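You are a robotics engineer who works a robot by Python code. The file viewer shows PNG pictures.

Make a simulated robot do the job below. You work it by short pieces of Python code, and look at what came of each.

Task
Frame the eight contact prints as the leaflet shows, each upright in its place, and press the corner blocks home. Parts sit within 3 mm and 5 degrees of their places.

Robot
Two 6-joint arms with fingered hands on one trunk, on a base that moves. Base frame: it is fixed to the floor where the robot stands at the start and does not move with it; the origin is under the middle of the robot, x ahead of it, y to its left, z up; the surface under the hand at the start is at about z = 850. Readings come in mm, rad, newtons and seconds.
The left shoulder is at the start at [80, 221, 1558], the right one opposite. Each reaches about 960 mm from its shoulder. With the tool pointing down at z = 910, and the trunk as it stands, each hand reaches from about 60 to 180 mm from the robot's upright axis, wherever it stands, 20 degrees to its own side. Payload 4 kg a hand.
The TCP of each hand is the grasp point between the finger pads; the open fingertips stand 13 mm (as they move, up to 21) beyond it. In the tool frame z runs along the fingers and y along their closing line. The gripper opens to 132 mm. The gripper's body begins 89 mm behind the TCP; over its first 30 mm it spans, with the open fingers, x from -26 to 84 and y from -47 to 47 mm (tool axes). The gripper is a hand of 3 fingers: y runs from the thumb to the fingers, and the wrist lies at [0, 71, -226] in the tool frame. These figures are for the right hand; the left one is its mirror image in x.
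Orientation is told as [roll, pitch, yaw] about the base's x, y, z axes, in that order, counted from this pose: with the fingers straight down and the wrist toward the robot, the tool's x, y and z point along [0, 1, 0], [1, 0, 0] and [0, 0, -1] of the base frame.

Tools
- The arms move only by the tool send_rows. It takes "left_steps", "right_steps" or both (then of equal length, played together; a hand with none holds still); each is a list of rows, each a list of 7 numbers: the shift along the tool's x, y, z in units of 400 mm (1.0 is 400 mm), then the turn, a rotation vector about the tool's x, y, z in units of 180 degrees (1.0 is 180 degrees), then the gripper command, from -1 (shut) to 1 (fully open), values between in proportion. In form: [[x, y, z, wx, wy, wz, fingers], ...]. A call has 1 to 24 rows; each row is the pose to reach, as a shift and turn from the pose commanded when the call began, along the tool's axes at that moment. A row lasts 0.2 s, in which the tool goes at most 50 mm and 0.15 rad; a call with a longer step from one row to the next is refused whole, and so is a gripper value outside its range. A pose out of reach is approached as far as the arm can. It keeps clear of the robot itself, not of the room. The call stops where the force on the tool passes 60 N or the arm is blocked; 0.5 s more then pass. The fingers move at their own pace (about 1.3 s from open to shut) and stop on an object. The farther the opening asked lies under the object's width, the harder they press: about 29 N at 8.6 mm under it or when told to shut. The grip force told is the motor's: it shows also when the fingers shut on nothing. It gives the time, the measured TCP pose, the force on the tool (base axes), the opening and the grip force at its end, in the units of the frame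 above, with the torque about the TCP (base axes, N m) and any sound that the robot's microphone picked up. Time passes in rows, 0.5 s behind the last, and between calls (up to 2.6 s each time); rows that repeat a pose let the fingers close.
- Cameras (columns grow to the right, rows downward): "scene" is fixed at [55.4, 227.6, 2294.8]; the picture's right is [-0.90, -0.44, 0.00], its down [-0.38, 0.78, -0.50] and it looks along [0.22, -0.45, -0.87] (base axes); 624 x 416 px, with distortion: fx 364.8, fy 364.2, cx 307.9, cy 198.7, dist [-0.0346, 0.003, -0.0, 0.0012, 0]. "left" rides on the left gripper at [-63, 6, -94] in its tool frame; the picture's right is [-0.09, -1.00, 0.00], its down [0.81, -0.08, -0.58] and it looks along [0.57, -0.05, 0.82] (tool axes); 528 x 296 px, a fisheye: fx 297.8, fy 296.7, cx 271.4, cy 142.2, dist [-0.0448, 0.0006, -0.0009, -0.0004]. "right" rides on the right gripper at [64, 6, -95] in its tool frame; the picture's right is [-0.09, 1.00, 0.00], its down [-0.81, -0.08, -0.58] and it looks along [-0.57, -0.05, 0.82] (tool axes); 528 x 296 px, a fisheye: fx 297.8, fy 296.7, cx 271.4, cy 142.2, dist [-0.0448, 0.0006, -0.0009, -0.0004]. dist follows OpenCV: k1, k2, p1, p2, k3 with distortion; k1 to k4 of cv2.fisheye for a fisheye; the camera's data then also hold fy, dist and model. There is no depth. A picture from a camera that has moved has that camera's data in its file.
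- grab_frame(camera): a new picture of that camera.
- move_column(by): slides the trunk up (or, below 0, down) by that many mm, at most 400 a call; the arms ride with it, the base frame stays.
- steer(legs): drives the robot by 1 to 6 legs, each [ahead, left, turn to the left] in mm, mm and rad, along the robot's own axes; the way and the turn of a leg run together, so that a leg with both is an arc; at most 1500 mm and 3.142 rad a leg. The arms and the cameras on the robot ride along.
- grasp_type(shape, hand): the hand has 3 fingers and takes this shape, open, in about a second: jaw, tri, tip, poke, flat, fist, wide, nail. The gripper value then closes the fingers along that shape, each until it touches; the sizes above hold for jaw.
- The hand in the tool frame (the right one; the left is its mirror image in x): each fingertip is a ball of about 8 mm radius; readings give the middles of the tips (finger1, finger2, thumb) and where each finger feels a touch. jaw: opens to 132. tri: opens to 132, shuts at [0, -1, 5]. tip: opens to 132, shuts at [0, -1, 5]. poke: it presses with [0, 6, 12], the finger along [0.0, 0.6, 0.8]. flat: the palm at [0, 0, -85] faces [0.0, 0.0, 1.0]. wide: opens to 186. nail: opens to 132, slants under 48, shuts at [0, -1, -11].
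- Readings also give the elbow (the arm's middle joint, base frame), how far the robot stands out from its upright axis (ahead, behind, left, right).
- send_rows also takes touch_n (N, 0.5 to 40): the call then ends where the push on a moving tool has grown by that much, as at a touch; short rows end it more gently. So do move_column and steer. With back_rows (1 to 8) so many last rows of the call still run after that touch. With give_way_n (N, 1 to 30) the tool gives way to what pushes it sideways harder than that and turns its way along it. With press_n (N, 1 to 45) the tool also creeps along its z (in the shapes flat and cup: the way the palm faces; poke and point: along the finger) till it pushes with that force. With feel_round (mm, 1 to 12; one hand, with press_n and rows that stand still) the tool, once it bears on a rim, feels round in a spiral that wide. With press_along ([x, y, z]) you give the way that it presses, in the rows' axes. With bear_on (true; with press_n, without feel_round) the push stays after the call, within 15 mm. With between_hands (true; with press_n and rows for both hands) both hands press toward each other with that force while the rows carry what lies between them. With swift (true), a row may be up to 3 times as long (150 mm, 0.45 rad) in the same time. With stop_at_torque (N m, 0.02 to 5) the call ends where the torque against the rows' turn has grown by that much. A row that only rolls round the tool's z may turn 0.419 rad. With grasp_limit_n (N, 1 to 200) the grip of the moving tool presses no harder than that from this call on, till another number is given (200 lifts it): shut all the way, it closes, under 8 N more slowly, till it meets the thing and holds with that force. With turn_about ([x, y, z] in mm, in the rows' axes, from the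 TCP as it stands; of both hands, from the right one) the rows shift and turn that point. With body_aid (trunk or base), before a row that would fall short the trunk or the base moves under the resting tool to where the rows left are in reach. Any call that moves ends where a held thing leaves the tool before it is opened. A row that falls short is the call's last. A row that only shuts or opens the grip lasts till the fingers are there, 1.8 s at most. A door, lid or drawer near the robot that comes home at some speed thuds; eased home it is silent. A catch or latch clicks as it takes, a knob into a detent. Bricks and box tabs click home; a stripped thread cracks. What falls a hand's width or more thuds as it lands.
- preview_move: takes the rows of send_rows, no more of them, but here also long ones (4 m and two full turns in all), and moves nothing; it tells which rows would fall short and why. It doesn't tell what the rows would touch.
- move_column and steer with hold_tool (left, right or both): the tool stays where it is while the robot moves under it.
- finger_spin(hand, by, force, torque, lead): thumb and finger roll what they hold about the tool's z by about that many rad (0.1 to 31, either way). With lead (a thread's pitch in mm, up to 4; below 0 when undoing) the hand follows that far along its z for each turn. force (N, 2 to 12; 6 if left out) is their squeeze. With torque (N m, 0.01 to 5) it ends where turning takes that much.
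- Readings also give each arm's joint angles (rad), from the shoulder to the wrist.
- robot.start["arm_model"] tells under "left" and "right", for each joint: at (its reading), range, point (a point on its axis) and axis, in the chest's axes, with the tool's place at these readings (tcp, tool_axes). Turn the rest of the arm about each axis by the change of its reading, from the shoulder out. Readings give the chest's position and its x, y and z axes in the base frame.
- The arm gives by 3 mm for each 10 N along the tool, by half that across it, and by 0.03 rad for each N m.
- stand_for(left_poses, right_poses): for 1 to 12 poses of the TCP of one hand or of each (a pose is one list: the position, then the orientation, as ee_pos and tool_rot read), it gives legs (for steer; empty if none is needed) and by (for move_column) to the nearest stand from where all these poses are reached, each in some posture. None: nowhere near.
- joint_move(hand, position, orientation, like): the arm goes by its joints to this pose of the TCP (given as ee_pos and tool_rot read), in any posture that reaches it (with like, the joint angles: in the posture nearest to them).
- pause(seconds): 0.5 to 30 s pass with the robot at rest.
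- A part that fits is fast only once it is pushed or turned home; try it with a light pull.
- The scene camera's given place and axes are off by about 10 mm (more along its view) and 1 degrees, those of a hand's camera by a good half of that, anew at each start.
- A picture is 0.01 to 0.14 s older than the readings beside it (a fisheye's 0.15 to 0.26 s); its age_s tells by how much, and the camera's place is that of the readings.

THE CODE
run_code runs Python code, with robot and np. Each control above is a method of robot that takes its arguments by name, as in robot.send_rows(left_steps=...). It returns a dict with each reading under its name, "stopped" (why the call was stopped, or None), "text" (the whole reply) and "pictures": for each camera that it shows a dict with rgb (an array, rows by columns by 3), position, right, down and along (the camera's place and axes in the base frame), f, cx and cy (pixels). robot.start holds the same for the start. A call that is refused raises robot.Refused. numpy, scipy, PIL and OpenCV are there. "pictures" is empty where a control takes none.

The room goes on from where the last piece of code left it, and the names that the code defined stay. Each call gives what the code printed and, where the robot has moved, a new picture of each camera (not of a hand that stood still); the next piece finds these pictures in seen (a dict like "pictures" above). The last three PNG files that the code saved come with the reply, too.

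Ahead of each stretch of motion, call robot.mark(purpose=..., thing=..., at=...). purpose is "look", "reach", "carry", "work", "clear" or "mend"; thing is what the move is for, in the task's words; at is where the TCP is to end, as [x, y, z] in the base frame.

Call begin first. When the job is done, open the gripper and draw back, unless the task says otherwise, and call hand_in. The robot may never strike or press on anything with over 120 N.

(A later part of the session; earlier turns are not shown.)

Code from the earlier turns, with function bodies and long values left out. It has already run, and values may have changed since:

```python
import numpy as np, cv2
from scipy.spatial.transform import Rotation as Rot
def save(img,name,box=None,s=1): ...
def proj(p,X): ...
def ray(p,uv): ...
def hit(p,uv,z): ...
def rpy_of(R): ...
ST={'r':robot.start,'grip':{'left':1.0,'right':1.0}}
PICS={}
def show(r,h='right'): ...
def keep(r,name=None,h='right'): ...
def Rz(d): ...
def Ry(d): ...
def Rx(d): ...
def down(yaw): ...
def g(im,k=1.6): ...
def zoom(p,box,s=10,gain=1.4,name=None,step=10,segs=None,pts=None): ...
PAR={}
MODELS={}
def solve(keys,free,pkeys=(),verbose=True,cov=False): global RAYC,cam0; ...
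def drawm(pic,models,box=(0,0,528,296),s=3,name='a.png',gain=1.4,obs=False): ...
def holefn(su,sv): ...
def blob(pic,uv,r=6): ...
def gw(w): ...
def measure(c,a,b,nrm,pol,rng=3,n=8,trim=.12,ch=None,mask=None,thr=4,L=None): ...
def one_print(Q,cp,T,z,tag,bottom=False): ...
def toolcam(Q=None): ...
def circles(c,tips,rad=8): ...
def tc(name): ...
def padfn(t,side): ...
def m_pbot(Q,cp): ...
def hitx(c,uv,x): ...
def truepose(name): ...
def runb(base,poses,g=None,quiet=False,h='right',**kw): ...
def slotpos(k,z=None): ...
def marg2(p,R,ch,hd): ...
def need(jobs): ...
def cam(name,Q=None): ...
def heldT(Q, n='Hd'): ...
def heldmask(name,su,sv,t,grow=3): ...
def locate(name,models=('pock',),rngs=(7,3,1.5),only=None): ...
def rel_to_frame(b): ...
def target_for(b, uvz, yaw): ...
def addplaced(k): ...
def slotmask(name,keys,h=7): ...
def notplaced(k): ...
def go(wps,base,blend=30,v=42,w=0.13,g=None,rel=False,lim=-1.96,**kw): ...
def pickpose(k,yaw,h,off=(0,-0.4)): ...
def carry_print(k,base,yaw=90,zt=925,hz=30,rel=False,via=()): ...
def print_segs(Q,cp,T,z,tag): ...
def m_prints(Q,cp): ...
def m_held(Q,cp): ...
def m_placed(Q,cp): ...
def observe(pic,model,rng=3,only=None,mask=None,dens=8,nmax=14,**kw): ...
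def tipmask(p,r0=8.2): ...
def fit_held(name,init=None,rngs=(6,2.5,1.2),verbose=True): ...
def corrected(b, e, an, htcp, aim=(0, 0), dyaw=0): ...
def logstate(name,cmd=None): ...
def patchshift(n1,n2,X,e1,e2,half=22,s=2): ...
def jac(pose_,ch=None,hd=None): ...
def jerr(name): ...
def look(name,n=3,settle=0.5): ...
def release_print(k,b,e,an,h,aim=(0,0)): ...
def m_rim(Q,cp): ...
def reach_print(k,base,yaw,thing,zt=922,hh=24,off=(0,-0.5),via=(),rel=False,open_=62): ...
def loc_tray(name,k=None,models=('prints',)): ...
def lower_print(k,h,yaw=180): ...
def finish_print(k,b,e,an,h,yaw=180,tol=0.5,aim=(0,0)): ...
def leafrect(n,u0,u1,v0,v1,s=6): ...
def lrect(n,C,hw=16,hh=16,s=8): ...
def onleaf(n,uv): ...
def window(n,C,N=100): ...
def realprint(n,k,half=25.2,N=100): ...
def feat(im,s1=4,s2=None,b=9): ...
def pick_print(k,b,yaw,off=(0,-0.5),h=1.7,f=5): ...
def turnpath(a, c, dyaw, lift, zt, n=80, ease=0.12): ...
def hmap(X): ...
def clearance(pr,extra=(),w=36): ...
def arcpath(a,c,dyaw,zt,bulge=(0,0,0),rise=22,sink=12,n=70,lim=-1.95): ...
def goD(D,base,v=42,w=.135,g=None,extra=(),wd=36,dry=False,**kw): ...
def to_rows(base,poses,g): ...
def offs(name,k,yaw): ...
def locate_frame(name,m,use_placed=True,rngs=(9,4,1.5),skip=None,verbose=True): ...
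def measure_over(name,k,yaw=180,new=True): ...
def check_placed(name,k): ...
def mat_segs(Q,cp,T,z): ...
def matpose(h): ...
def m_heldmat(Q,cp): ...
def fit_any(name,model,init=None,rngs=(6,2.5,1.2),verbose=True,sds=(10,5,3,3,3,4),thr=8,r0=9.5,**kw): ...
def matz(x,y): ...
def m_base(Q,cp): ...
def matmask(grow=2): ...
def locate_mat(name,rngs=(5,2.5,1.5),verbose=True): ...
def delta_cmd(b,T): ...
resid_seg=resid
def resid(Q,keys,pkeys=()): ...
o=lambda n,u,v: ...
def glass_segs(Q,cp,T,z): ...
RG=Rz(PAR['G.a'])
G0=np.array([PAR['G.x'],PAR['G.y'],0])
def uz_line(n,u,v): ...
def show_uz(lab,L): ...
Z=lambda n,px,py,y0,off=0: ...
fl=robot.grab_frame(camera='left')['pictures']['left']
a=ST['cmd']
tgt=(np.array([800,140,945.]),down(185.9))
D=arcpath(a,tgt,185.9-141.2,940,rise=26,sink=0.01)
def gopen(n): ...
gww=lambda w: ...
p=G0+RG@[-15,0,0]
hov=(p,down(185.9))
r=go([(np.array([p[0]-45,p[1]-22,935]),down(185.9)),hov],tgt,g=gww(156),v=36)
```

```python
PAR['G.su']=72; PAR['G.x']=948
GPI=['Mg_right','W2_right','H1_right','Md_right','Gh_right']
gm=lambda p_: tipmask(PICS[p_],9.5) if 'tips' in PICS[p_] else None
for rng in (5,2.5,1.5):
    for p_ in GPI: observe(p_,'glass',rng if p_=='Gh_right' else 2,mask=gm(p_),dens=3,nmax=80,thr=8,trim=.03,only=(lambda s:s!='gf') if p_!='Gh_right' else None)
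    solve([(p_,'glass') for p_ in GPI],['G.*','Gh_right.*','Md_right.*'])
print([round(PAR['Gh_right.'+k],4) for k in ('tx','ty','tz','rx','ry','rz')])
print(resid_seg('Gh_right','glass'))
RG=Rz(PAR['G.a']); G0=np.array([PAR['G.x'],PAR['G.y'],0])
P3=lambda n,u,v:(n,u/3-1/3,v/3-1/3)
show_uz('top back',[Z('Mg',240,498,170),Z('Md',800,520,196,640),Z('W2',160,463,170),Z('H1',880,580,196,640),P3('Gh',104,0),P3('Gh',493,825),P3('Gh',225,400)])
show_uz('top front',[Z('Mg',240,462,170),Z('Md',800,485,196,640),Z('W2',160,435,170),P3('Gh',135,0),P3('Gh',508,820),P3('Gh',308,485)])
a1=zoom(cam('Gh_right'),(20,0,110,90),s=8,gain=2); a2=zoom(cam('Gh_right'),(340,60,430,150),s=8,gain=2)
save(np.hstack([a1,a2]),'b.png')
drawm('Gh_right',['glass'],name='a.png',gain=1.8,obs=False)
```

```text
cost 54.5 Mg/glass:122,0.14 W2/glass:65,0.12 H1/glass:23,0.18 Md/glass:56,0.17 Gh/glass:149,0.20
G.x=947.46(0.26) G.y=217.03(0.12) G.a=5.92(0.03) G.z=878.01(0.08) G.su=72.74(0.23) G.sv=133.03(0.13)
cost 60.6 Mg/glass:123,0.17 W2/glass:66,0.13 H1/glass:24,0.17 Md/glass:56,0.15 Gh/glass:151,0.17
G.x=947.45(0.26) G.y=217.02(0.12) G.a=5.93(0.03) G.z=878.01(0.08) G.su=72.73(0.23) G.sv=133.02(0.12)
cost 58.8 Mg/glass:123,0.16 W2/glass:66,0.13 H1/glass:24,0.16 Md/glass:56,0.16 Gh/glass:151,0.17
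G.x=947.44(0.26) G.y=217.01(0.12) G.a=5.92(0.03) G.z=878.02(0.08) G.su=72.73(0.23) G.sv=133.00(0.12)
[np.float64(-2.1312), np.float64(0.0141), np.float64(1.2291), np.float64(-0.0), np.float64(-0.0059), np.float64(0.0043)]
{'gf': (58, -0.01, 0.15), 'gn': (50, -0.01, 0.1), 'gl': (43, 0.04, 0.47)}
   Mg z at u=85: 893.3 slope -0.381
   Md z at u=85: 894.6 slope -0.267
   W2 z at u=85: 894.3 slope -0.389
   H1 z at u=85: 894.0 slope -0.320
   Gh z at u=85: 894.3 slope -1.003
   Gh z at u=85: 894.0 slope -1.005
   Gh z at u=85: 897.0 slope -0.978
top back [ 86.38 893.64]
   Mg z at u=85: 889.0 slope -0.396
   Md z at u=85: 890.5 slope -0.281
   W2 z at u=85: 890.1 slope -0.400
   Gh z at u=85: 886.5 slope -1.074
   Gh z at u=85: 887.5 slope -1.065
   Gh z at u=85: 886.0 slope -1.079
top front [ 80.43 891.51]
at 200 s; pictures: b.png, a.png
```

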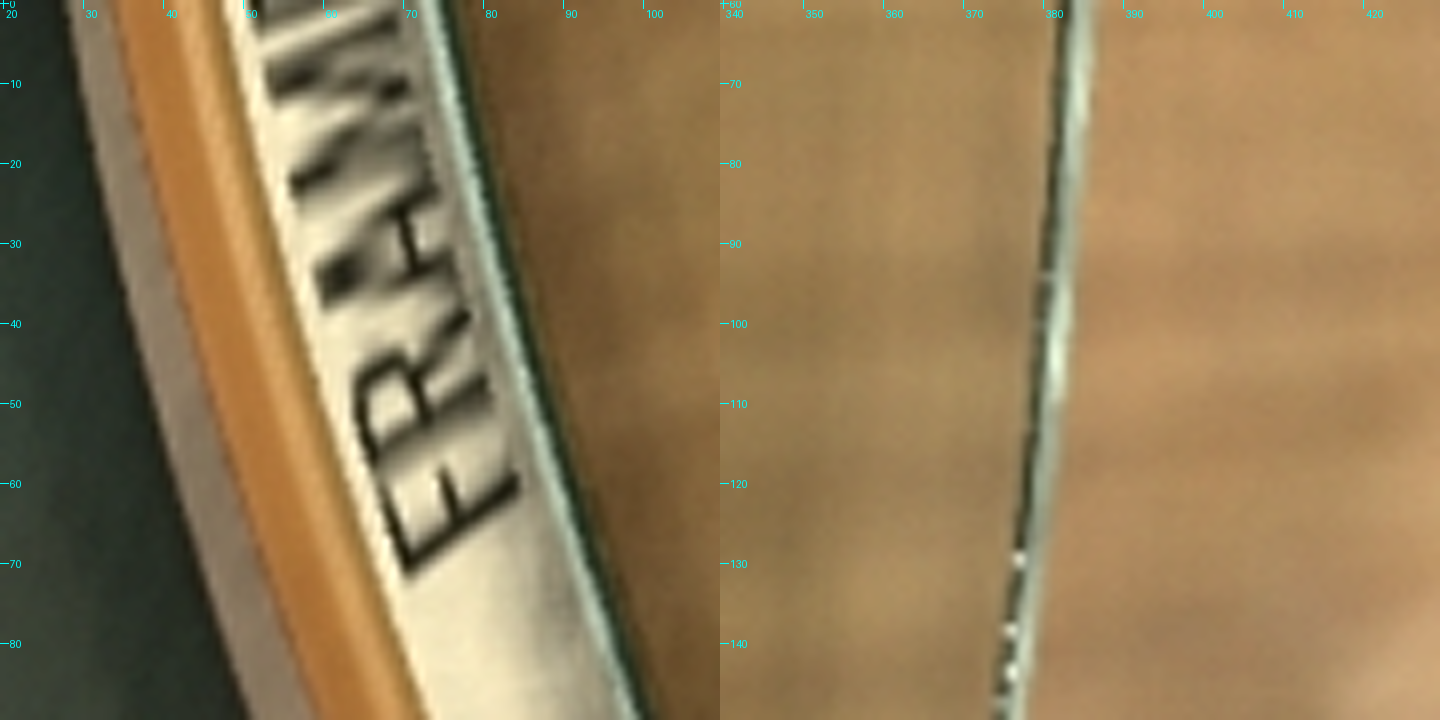

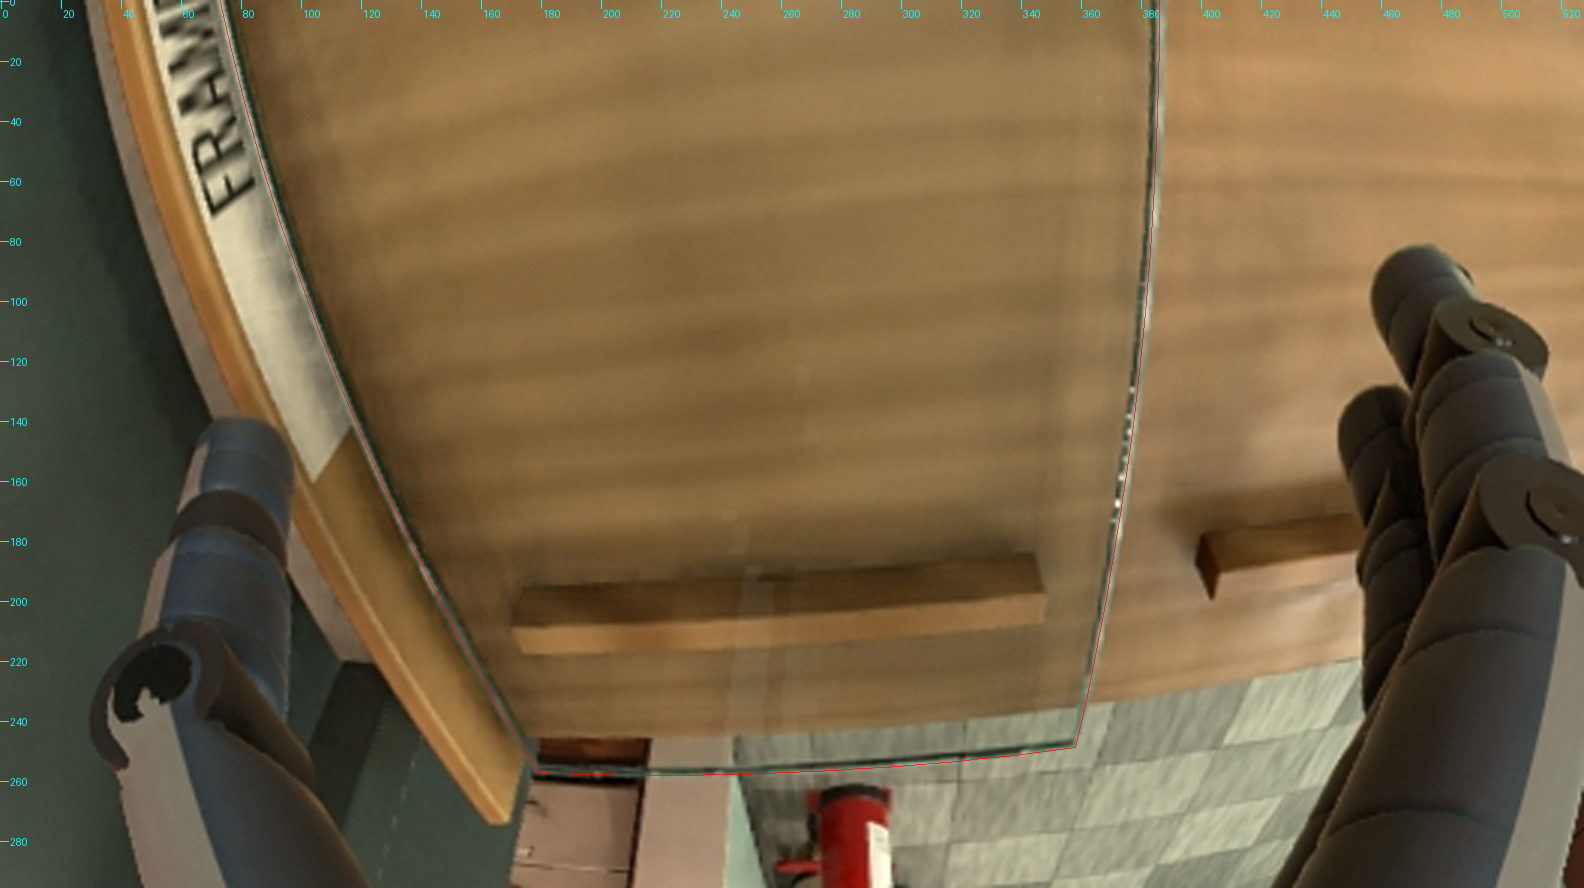

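```python
c=cam('Gh_right')
for nm,uv in (('bat far',(514,640)),('bat near',(1045,608)),('mat bat',(1215,585))): print(nm,RG.T@(hit(c,np.array(uv)/3-1/3,875.6)-G0))
b=truepose('Gh_right'); print(RG.T@(b[0]-G0),np.degrees(rpy_of(b[1])) if False else '',ST['cmd'][0]-b[0])
tips=np.array(ST['r']['right_fingertips']); print([np.round(RG.T@(b[0]+b[1]@t-G0),1) for t in tips])
th=RG.T@(b[0]+b[1]@tips[2]-G0); want=np.array([52,0,878+8+2.5]); dl=RG@(want-th); print(dl)
a=ST['cmd']; c1=(a[0]+dl,a[1]); mid=(np.r_[c1[0][:2]+0.15*(a[0]-c1[0])[:2],c1[0][2]+12],a[1])
robot.mark(purpose='reach',thing='glass',at=[float(v) for v in c1[0]])
r=runb(a,[mid,(c1[0]+[0,0,3],a[1]),c1]); ST['cmd']=c1
end=c1[0]+RG@[-19,0,0]
robot.mark(purpose='work',thing='glass',at=[float(v) for v in end])
r=runb(c1,[c1]*4+[(c1[0]+RG@[-19*s,0,0],a[1]) for s in (.2,.4,.6,.8,1,1)],press_n=7)
print(r['text'])
look('Gd'); drawm('Gd_right',['glass'],name='a.png',gain=1.8)
```

```text
bat far [ 60.39  78.75 875.6 ]
bat near [-59.72  78.24 875.6 ]
mat bat [-100.09   77.7   875.6 ]
[-17.64  -2.6  910.51]  [3.12 2.97 1.49]
[array([-102.9,  -14.6,  911.6]), array([-102.6,    9.3,  911.8]), array([ 68.7,  -2.5, 914.3])]
[-16.91   0.75 -25.82]
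t 200.6 stop: None | pos [917.3, 213.0, 883.6] rpy [  -0.1   -0.1 -174.4] F [0.0, 0.0, -0.8] T [0.02, 0.01, 0.04] w 154.8 gf 0.0
    right joints allow a turn about the tool's z of: [0.873, -0.175]
t 203.2 stop: None | pos [899.0, 212.2, 875.8] rpy [  -0.1    1.4 -174.3] F [2.6, -0.3, 7.7] T [0.06, -0.65, -0.02] w 154.3 gf 0.1
    right_touch: [-, -, [0.0, -88.4, 2.7]]
    right joints allow a turn about the tool's z of: [1.047, -0.175]
time: 203.2
left_ee_pos: [385.2, 822.0, 834.1]
left_tool_rot: [-0.005, -0.745, 1.318]
left_contact_force: [0.1, 0.9, 0.8]
left_wrist_torque: [-0.01, -0.01, 0.0]
left_gripper_width: 131.7
left_grip_force: 0.0
left_shape: jaw
left_fingertips: [[-12.3, 74.8, 4.9], [11.4, 73.4, 4.8], [0.0, -74.9, 3.8]]
left_joint angles: [1.265, 0.075, 0.0, 1.847, 0.007, -1.873, -0.012]
left_elbow: [276.1, 399.6, 970.5]
right_ee_pos: [899.0, 212.2, 875.8]
right_tool_rot: [-0.001, 0.024, -3.042]
right_contact_force: [2.6, -0.3, 7.7]
right_wrist_torque: [0.06, -0.65, -0.02]
right_gripper_width: 154.3
right_grip_force: 0.1
right_shape: wide
right_fingertips: [[12.0, 85.3, -1.5], [-11.9, 85.0, -1.7], [-0.5, -87.5, -4.1]]
right_touch: [-, -, [0.0, -88.4, 2.7]]
right_joint angles: [-0.459, 0.712, 0.0, 1.031, -0.309, -1.084, -2.667]
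right_elbow: [529.8, 31.0, 1077.9]
right joints allow a turn about the tool's z of: [1.047, -0.175]
trunk travel left (down, up): [-591.0, 249.0]
robot x, y, heading: [195.3, 108.8, 0.059]
stands out: [812.0, 290.0, 771.0, 315.0]
chest position: [195.5, 109.8, 1338.4]
chest axes: [[0.9981, 0.0621, -0.0015], [-0.0621, 0.9981, -0.0015], [0.0014, 0.0016, 1.0]]
at 204 s; pictures: scene, right, a.png
```

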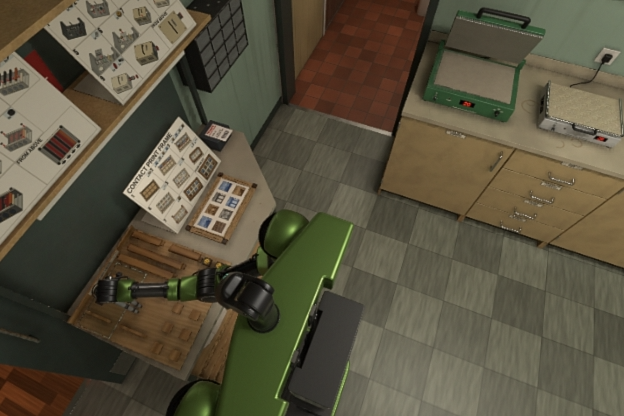

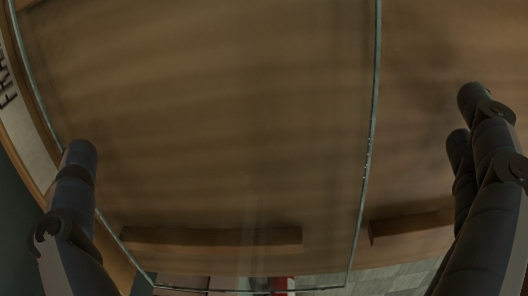

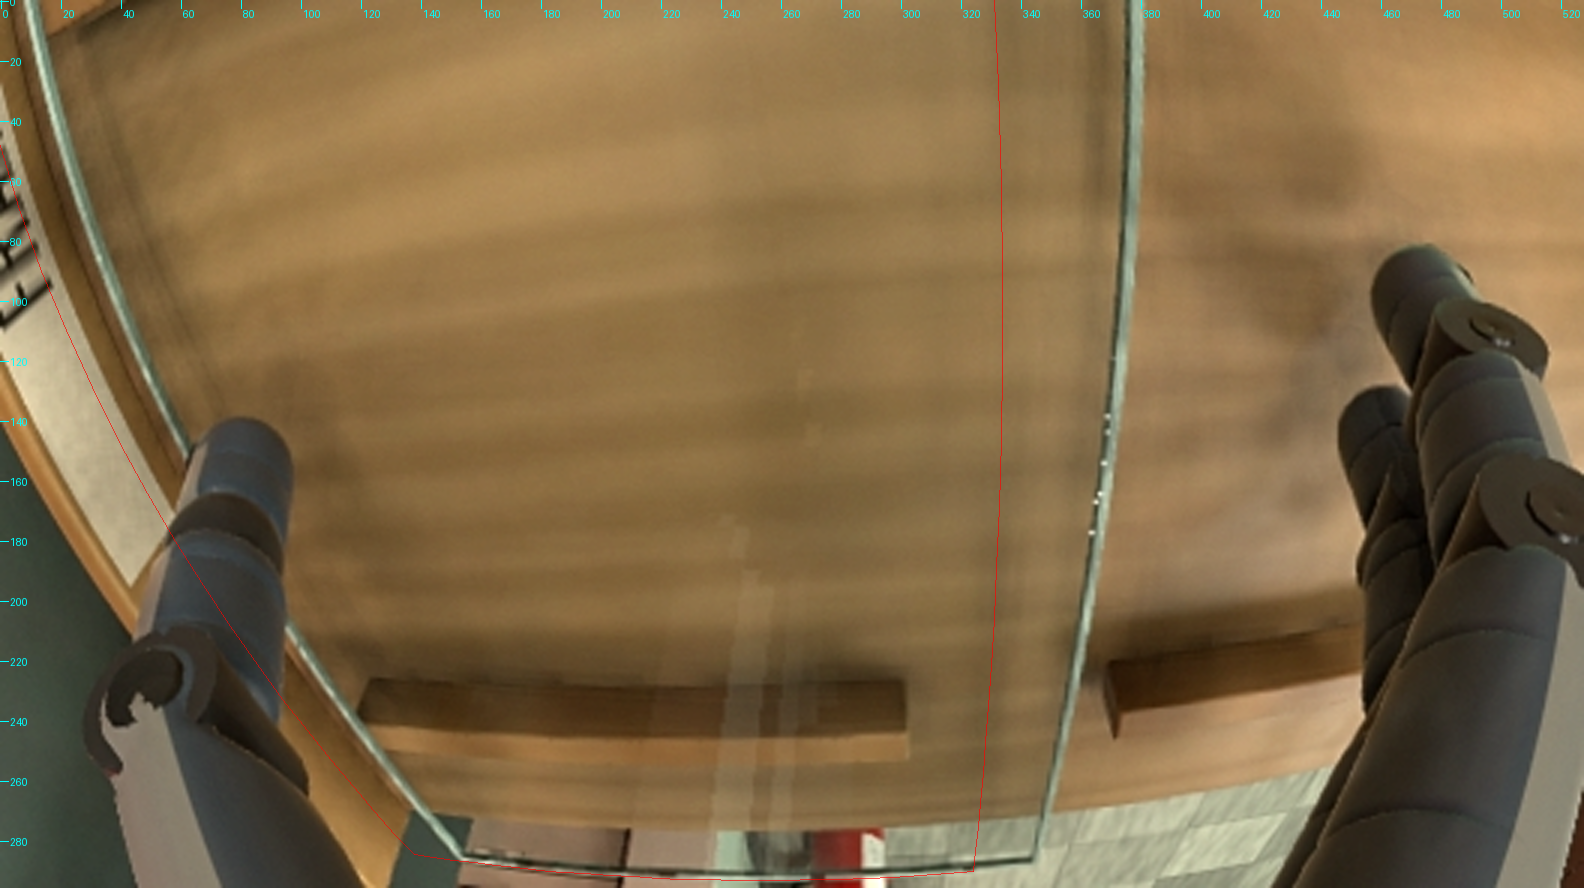

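```python
def m_heldglass(Q,cp):
    o_,Rm=heldT(Q); T=lambda u,v,z:o_+Rm@np.array([u,v,z]); return glass_segs(Q,cp,T,0)
MODELS['heldglass']=m_heldglass
def init_from_world(b,X,yaw):
    o_=b[1].T@(np.array(X)-b[0]); eul=Rot.from_matrix(b[1].T@Rz(yaw)@np.diag([1,-1,-1.])).as_euler('xyz',degrees=True); return list(o_)+list(eul)
for k in ('tx','ty','tz','rx','ry','rz'): PAR['Gd_right.'+k]=PAR['Gh_right.'+k]
b=truepose('Gd_right')
fit_any('Gd','heldglass',init=init_from_world(b,G0+RG@[-15,0,878],5.9),rngs=(8,3,1.5),sds=(10,5,2,1,1,4))
o_,Rm=heldT(PAR); X=b[0]+b[1]@o_; print('glass',RG.T@(X-G0),np.degrees(Rot.from_matrix(b[1]@Rm).as_euler('xyz')))
c=cam('Gd_right')
for nm,uv,z in (('bat near',(908,745),875.6),('mat bat',(1118,725),875.6),('wall top front',(133,628),892),('wall foot',(90,230),860)): print(nm,RG.T@(hit(c,np.array(uv)/3-1/3,z)-G0))
print(ST['r']['right_ee_pos'],b[0],ST['r']['right_mean force'])
drawm('Gd_tool',['heldglass'],name='a.png',gain=1.8,obs=True)
```

```text
cost 15.0 G/heldglass:88,0.17
Hd.x=-1.16(0.31) Hd.y=-33.60(0.07) Hd.z=0.21(0.08) Hd.p=-0.05(0.05) Hd.q=-1.60(0.08) Hd.a=-90.02(0.03)
glass [-17.42   1.23 878.16] [ 0.15 -0.22  6.01]
bat near [-60.91  79.68 875.6 ]
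mat bat [-101.67   79.28  875.6 ]
wall top front [ 85.99  30.71 892.  ]
wall foot [ 77.89 -38.94 860.  ]
[899.0, 212.2, 876.2] [896.71 211.78 877.3 ] [2.36, -0.19, 7.6]
at 204 s; pictures: a.png
```

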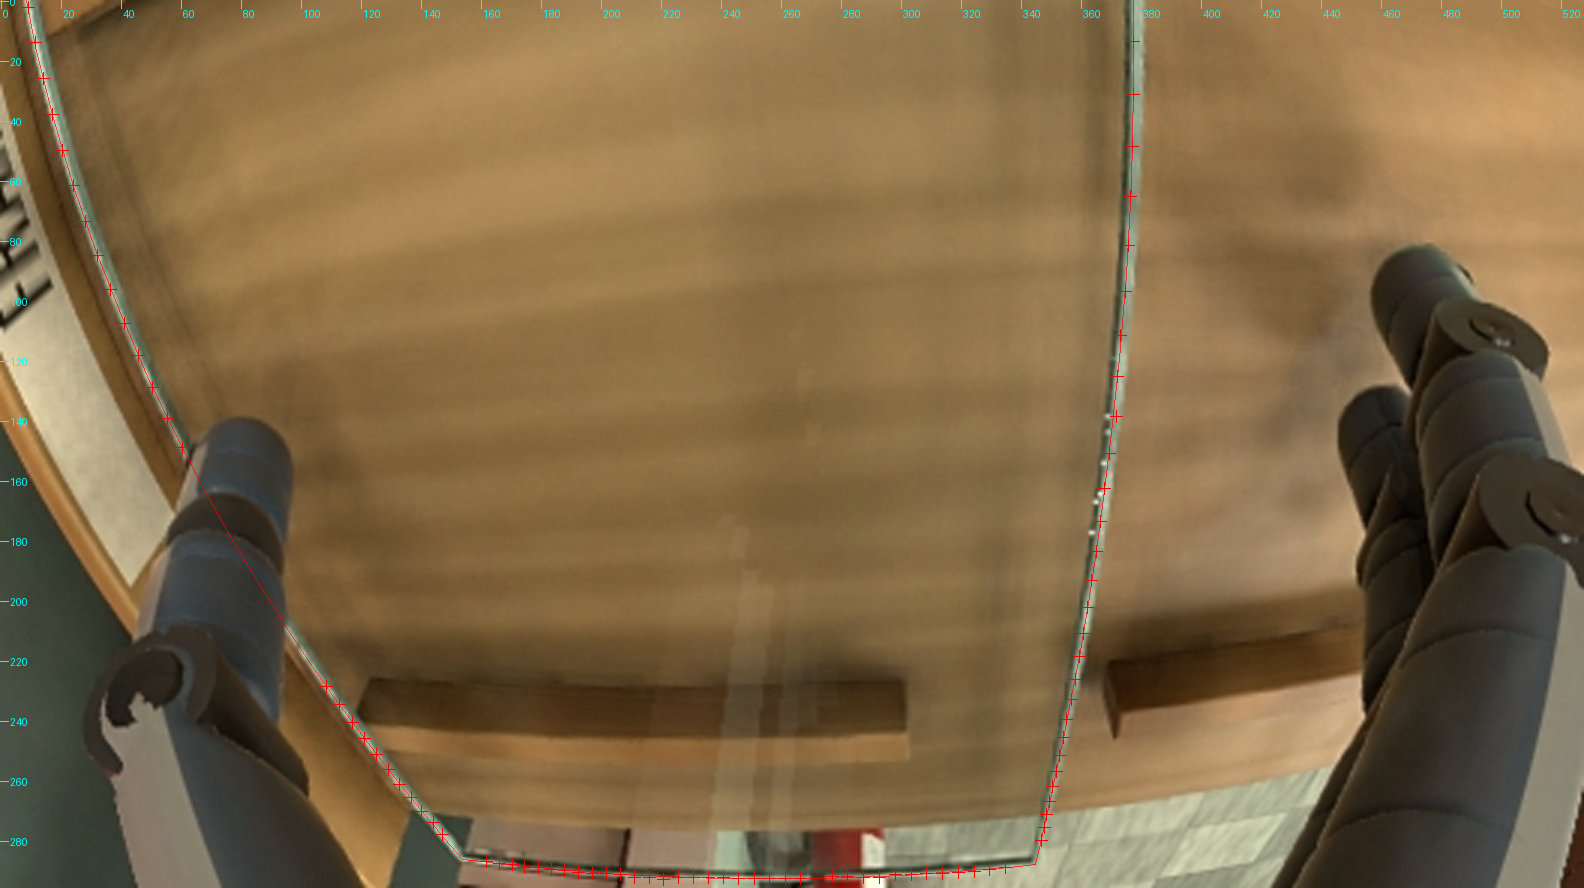

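```python
tc_=cam('Gd_tool'); 
def onx(uv,x):
    d=ray(tc_,np.array(uv,float)); return tc_['position']+d*(x-tc_['position'][0])/d[0]
tl=dict(toolcam()); tl['rgb']=PICS['Gh_right']['rgb']
tips=np.array([[12.0,85.3,-1.5],[-11.9,85.0,-1.7],[-0.1,-86.4,-3.4]])
a1=zoom(tl,(20,125,120,265),s=7,gain=2.6,pts=[tips[2]]); a2=zoom(tl,(428,70,528,210),s=7,gain=2.6,pts=[tips[0],tips[1]])
save(np.hstack([a1,a2]),'a.png')
# rectified side views in the plane of each finger
def sidev(x,y0,y1,z0=-70,z1=15,s=8):
    yy,zz=np.meshgrid(np.arange(y0,y1,1/s),np.arange(z0,z1,1/s)); X=np.c_[np.full(yy.size,x),yy.ravel(),zz.ravel()]
    uv=proj(tl,X).astype(np.float32).reshape(yy.shape+(2,)); im=cv2.remap(g(tl['rgb'],2.6),uv[...,0],uv[...,1],cv2.INTER_CUBIC)
    for y in range(int(y0),int(y1),10): cv2.line(im,(int((y-y0)*s),0),(int((y-y0)*s),im.shape[0]),(0,255,255),1); cv2.putText(im,str(y),(int((y-y0)*s)+2,12),0,.4,(255,255,0))
    for z in range(z0,z1,10): cv2.line(im,(0,int((z-z0)*s)),(im.shape[1],int((z-z0)*s)),(0,255,255),1); cv2.putText(im,str(z),(2,int((z-z0)*s)+12),0,.4,(255,255,0))
    return im
save(np.hstack([sidev(0,-120,-50),sidev(12,50,120)]),'b.png')
```

```text
at 204 s; pictures: a.png, b.png
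```

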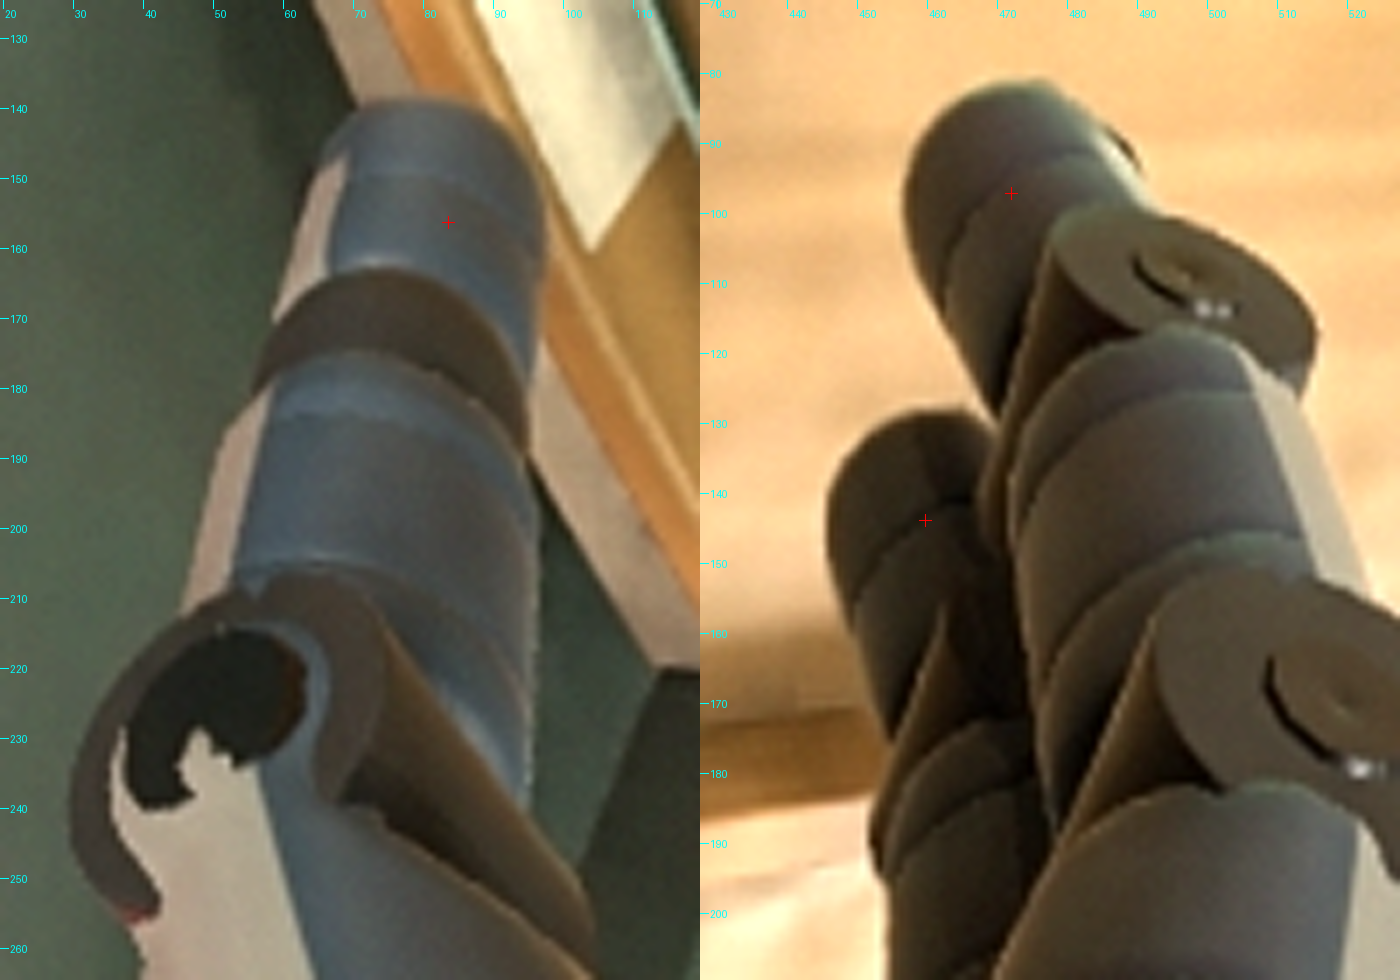

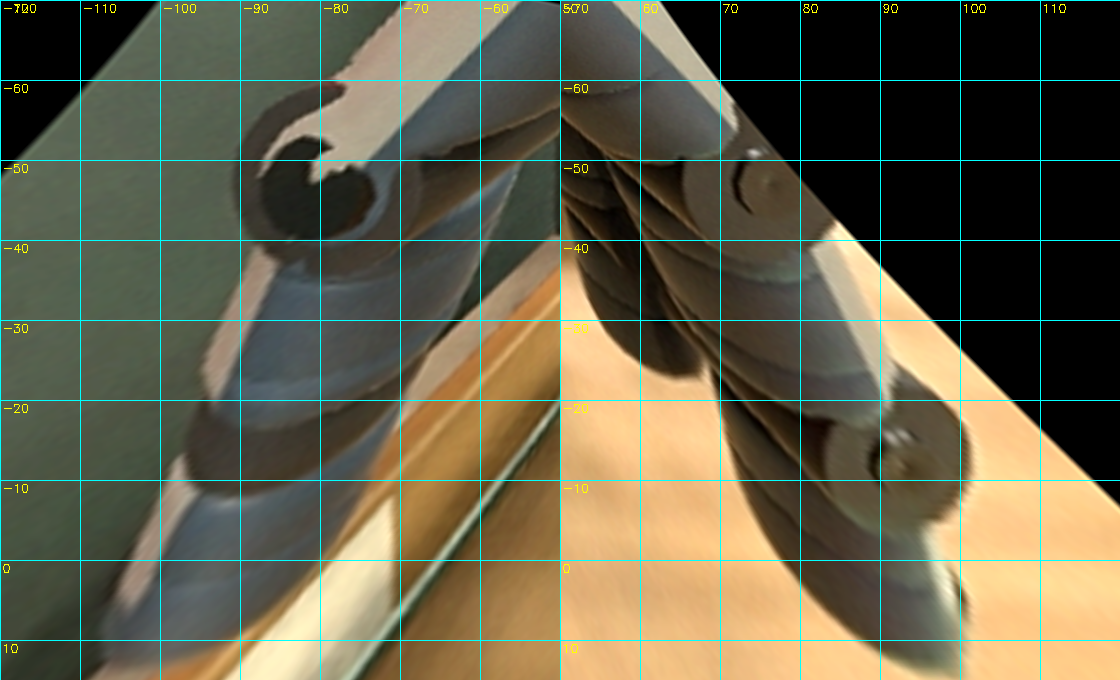

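```python
base=(np.r_[end[:2],876.5],down(185.9))
Rt=Rz(5.9)@Ry(0.7)@Rz(-5.9)@down(186.0)
print('thumb dz',(Rt@[0,-82,0])[2])
p2=base[0]+RG@[32.8,1.2,0]; p2[2]=890
robot.mark(purpose='reach',thing='glass',at=[float(v) for v in p2])
r=runb(base,[(base[0]+[0,0,11],base[1]),(base[0]+RG@[14,.5,15],Rt),(p2,Rt)],g=[gww(156),gww(151.5),gww(151.5)]); ST['cmd']=(p2,Rt)
look('Gi'); print(ST['r']['right_fingertips'],ST['r']['right_gripper_width'])
fit_any('Gi','heldglass',init=[0,0,10,0,0,-90],rngs=(8,3,1.5),sds=(10,5,4,1,2,4))
drawm('Gi_tool',['heldglass'],name='a.png',gain=1.8,obs=True)
```

```text
thumb dz -1.0017925426710337
t 205.0 stop: None | pos [928.1, 216.4, 883.7] rpy [  -0.2   -0.9 -174.3] F [-0.2, -0.3, 1.1] T [0.0, -0.03, -0.01] w 150.1 gf 0.1
    right joints allow a turn about the tool's z of: [0.524, -0.175]
[[11.8, 84.1, -1.3], [-11.8, 83.8, -1.2], [-0.3, -84.9, -1.8]] 153.3
cost 16.0 G/heldglass:90,0.14
Hd.x=0.32(0.25) Hd.y=-1.14(0.10) Hd.z=7.52(0.05) Hd.p=0.05(0.05) Hd.q=0.67(0.10) Hd.a=-89.62(0.04)
at 205 s; pictures: scene, right, a.png
```

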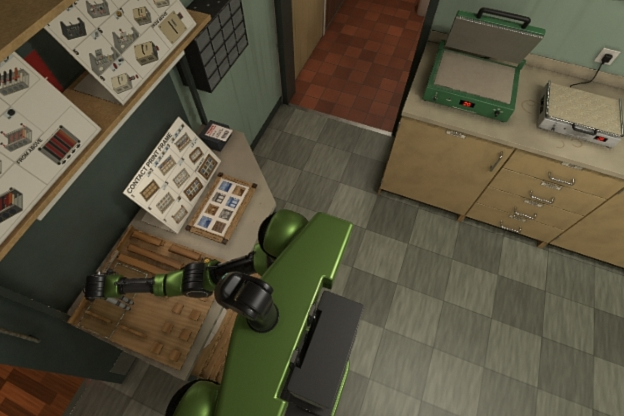

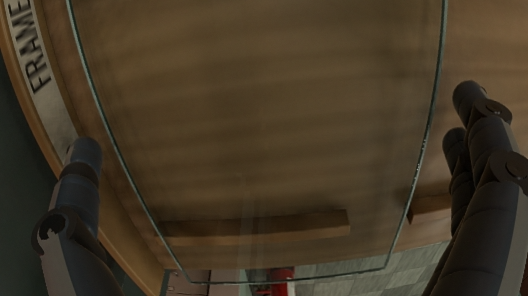

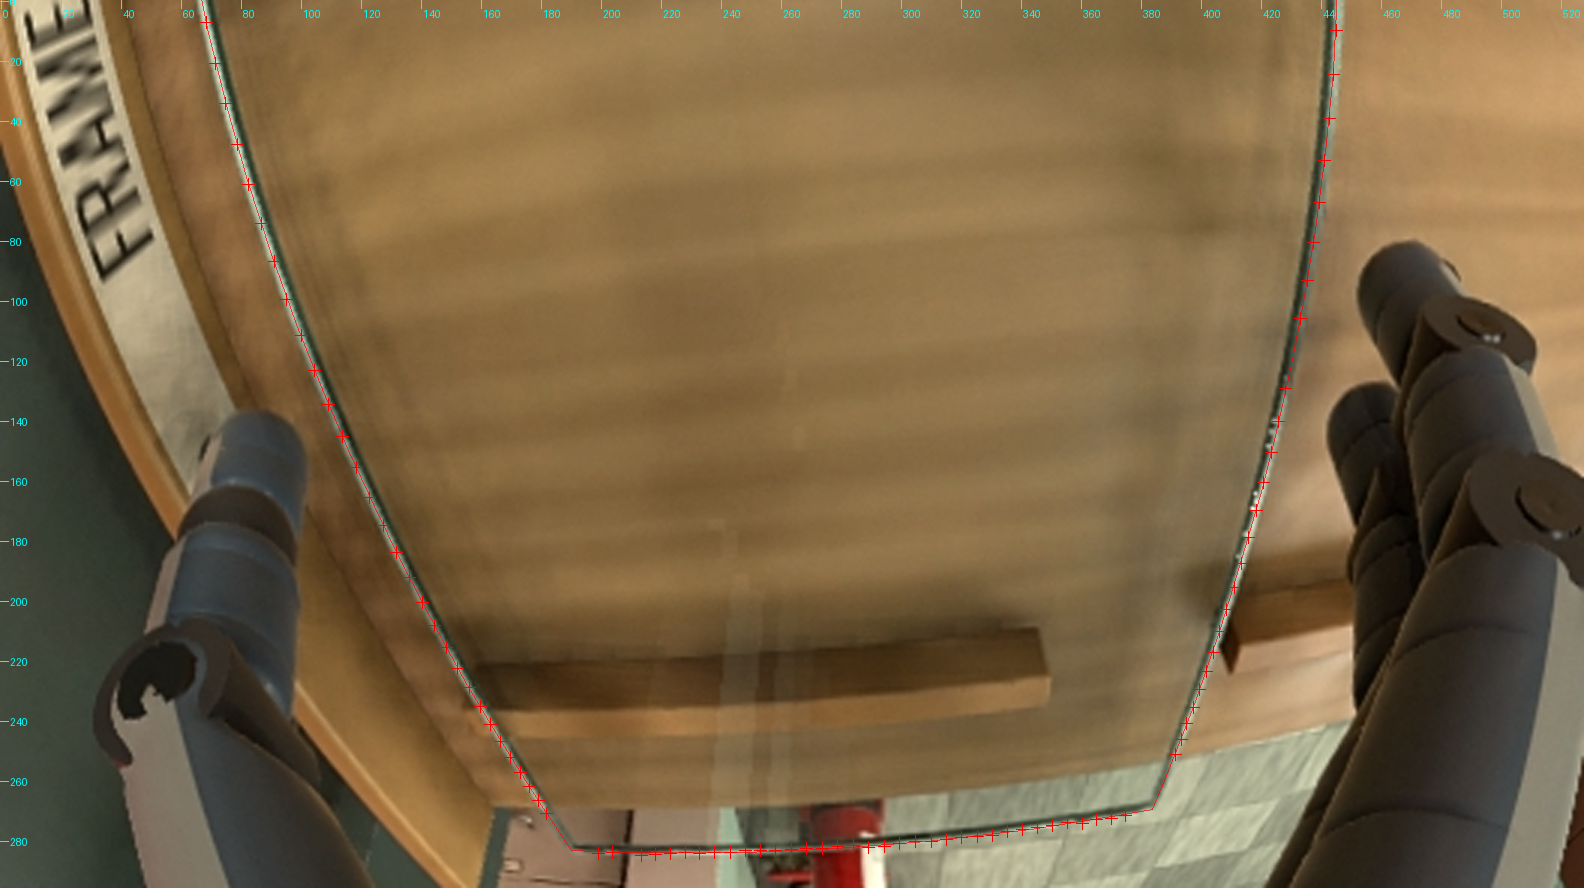

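```python
a=ST['cmd']; p3=a[0]+a[1]@[0.3,-0.7,0]+[0,0,-11.0]
robot.mark(purpose='reach',thing='glass',at=[float(v) for v in p3])
r=runb(a,[(a[0]+(p3-a[0])*s,a[1]) for s in (.35,.7,1)],touch_n=4); ST['cmd']=(p3,a[1])
look('Gj'); fit_any('Gj','heldglass',init=[0,0,-3.5,0,0.7,-89.6],rngs=(6,3,1.5),sds=(10,5,4,1,2,4))
if not r['stopped'] and -5.2<PAR['Hd.z']<-2.2:
    r=runb(ST['cmd'],[ST['cmd']],g=gww(138),grasp_limit_n=7)
    look('Gc'); show(ST['r']); print(ST['r']['right_fingertips']); fit_any('Gc','heldglass',rngs=(4,2,1.5))
    drawm('Gc_tool',['heldglass'],name='a.png',gain=1.8,obs=False)
```

```text
t 206.5 stop: None | pos [929.9, 215.5, 872.5] rpy [  -0.2   -0.9 -174.3] F [0.2, 0.3, -0.4] T [-0.02, -0.01, 0.01] w 153.3 gf 0.1
    right joints allow a turn about the tool's z of: [0.524, -0.175]
cost 2.6 G/heldglass:60,0.04
Hd.x=-0.93(0.66) Hd.y=1.16(0.35) Hd.z=-3.75(0.05) Hd.p=0.05(0.04) Hd.q=1.06(0.34) Hd.a=-89.61(0.04)
t 208.2 stop: None | pos [930.5, 215.3, 873.4] rpy [  -0.2   -0.7 -174.3] F [-0.2, -0.8, 1.8] T [0.0, -0.03, 0.0] w 148.7 gf 7.0
    right_touch: [[11.6, 73.9, -0.1], [-10.5, 74.4, -1.2], [-0.1, -73.0, -1.7]]
    right joints allow a turn about the tool's z of: [0.524, -0.175]
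t 208.7 stop: None | pos [930.5, 215.3, 873.4] rpy [  -0.1   -0.7 -174.4] F [-0.7, 0.2, 1.8] T [0.0, -0.04, 0.03] w 148.0 gf 7.0
    right_touch: [[12.3, 73.9, -0.3], [-11.5, 73.6, -0.3], [-1.0, -72.7, -2.1]]
[[12.2, 80.8, 2.2], [-12.8, 79.7, 0.7], [0.5, -81.8, 0.0]]
cost 5.0 G/heldglass:60,0.10
Hd.x=-0.10(0.63) Hd.y=-0.72(0.34) Hd.z=-3.07(0.06) Hd.p=0.06(0.04) Hd.q=0.49(0.33) Hd.a=-89.67(0.04)
at 209 s; pictures: scene, right, a.png
```

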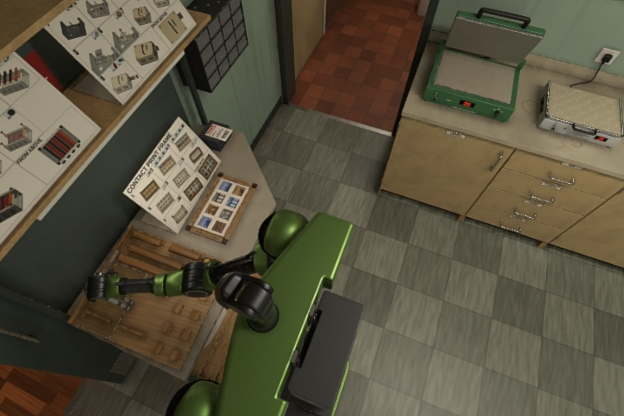

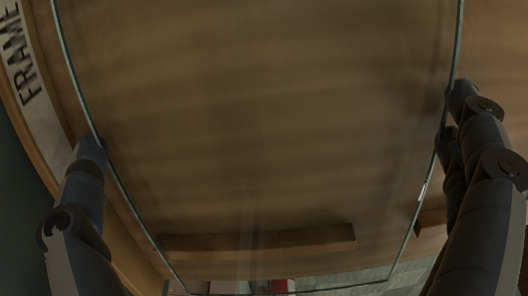

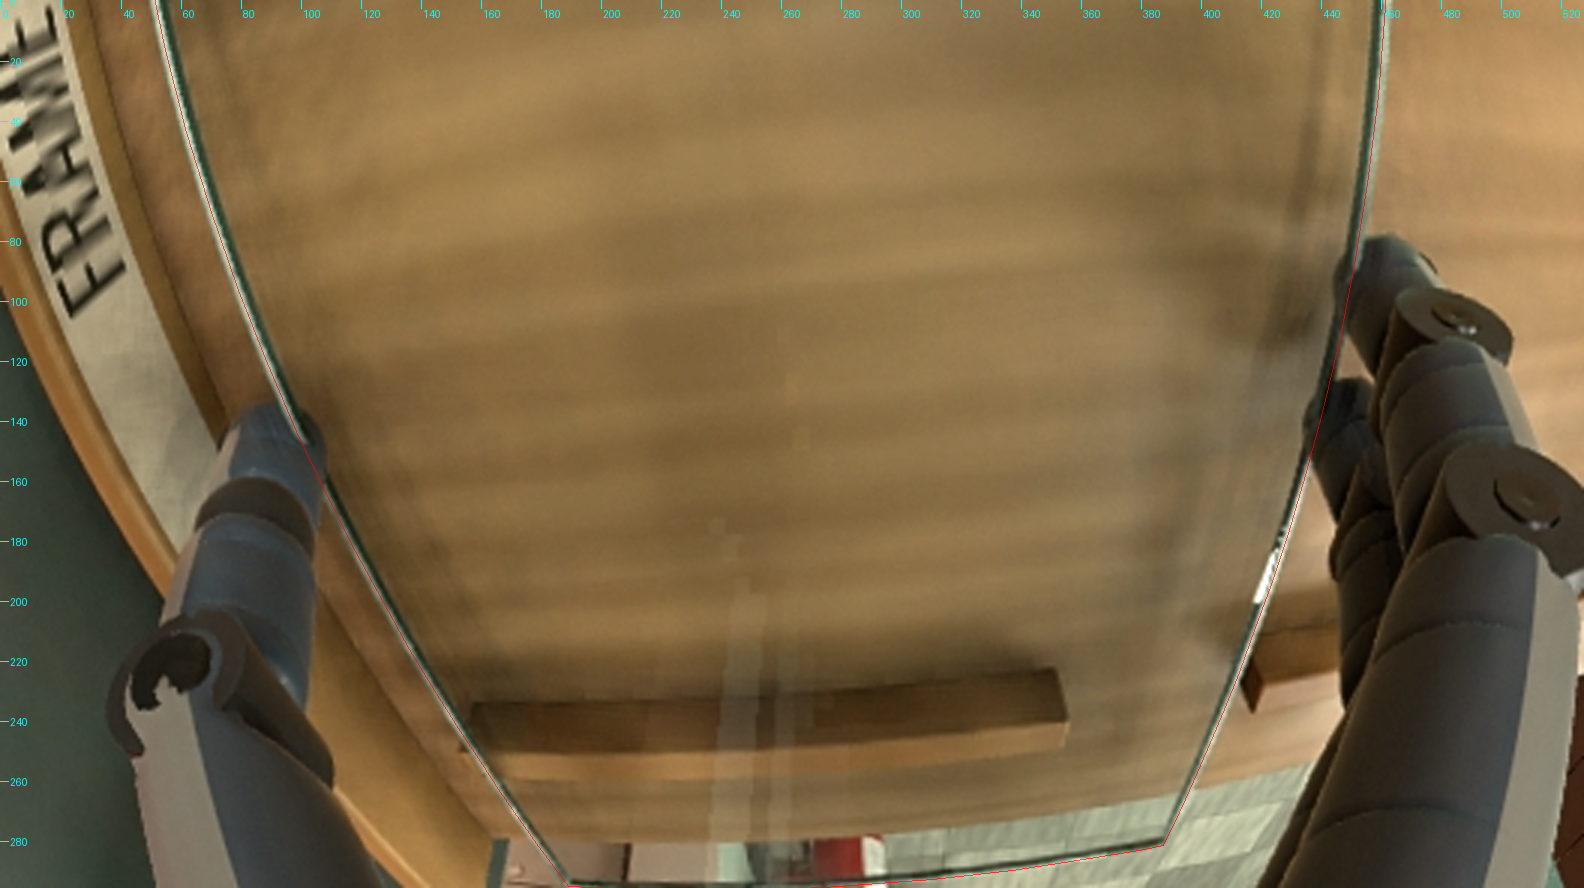

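```python
a=ST['cmd']; p4=a[0]+[0,0,6.5]
robot.mark(purpose='carry',thing='glass',at=[float(v) for v in p4])
r=runb(a,[(a[0]+[0,0,3],a[1]),(p4,a[1])]); ST['cmd']=(p4,a[1])
look('Gu'); show(ST['r']); fit_any('Gu','heldglass',rngs=(4,2,1.5))
look('Gu2',settle=1.5); show(ST['r']); print(ST['r']['right_mean force'],ST['r']['right_fingertips']); fit_any('Gu2','heldglass',rngs=(4,2,1.5))
drawm('Gu2_tool',['heldglass'],name='a.png',gain=1.8,obs=False)
```

```text
t 209.5 stop: None | pos [929.8, 216.0, 878.0] rpy [  -0.2   -0.9 -174.2] F [0.7, -0.2, -1.0] T [-0.03, -0.03, 0.0] w 147.0 gf 7.0
    right_touch: [[11.4, 73.2, 1.0], [-10.9, 73.3, 1.7], [-0.4, -74.1, 2.6]]
    right joints allow a turn about the tool's z of: [0.524, -0.175]
t 210.0 stop: None | pos [929.7, 216.2, 878.0] rpy [  -0.2   -0.9 -174.2] F [-0.3, -0.2, -0.6] T [-0.01, -0.03, -0.02] w 146.0 gf 7.3
    right_touch: [[12.2, 72.2, 0.9], [-11.2, 72.4, 0.5], [0.5, -73.7, 2.2]]
cost 13.0 G/heldglass:79,0.14
Hd.x=-0.32(0.26) Hd.y=-1.75(0.10) Hd.z=-0.09(0.05) Hd.p=0.09(0.05) Hd.q=-0.76(0.09) Hd.a=-89.65(0.04)
t 211.5 stop: None | pos [929.7, 216.2, 878.0] rpy [  -0.2   -0.9 -174.2] F [-0.1, 1.1, -0.5] T [0.02, -0.02, -0.02] w 146.0 gf 7.6
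    right_touch: [[11.6, 72.9, 1.0], [-10.9, 72.9, 0.7], [-0.3, -74.4, 2.6]]
[-0.03, -0.26, -0.39] [[11.7, 79.9, 1.6], [-12.2, 78.6, 2.5], [0.0, -81.5, 0.5]]
cost 18.5 Gu/heldglass:82,0.29
Hd.x=-1.06(0.26) Hd.y=-1.76(0.10) Hd.z=-0.02(0.05) Hd.p=-0.07(0.05) Hd.q=-0.81(0.09) Hd.a=-89.75(0.04)
at 212 s; pictures: scene, right, a.png
```

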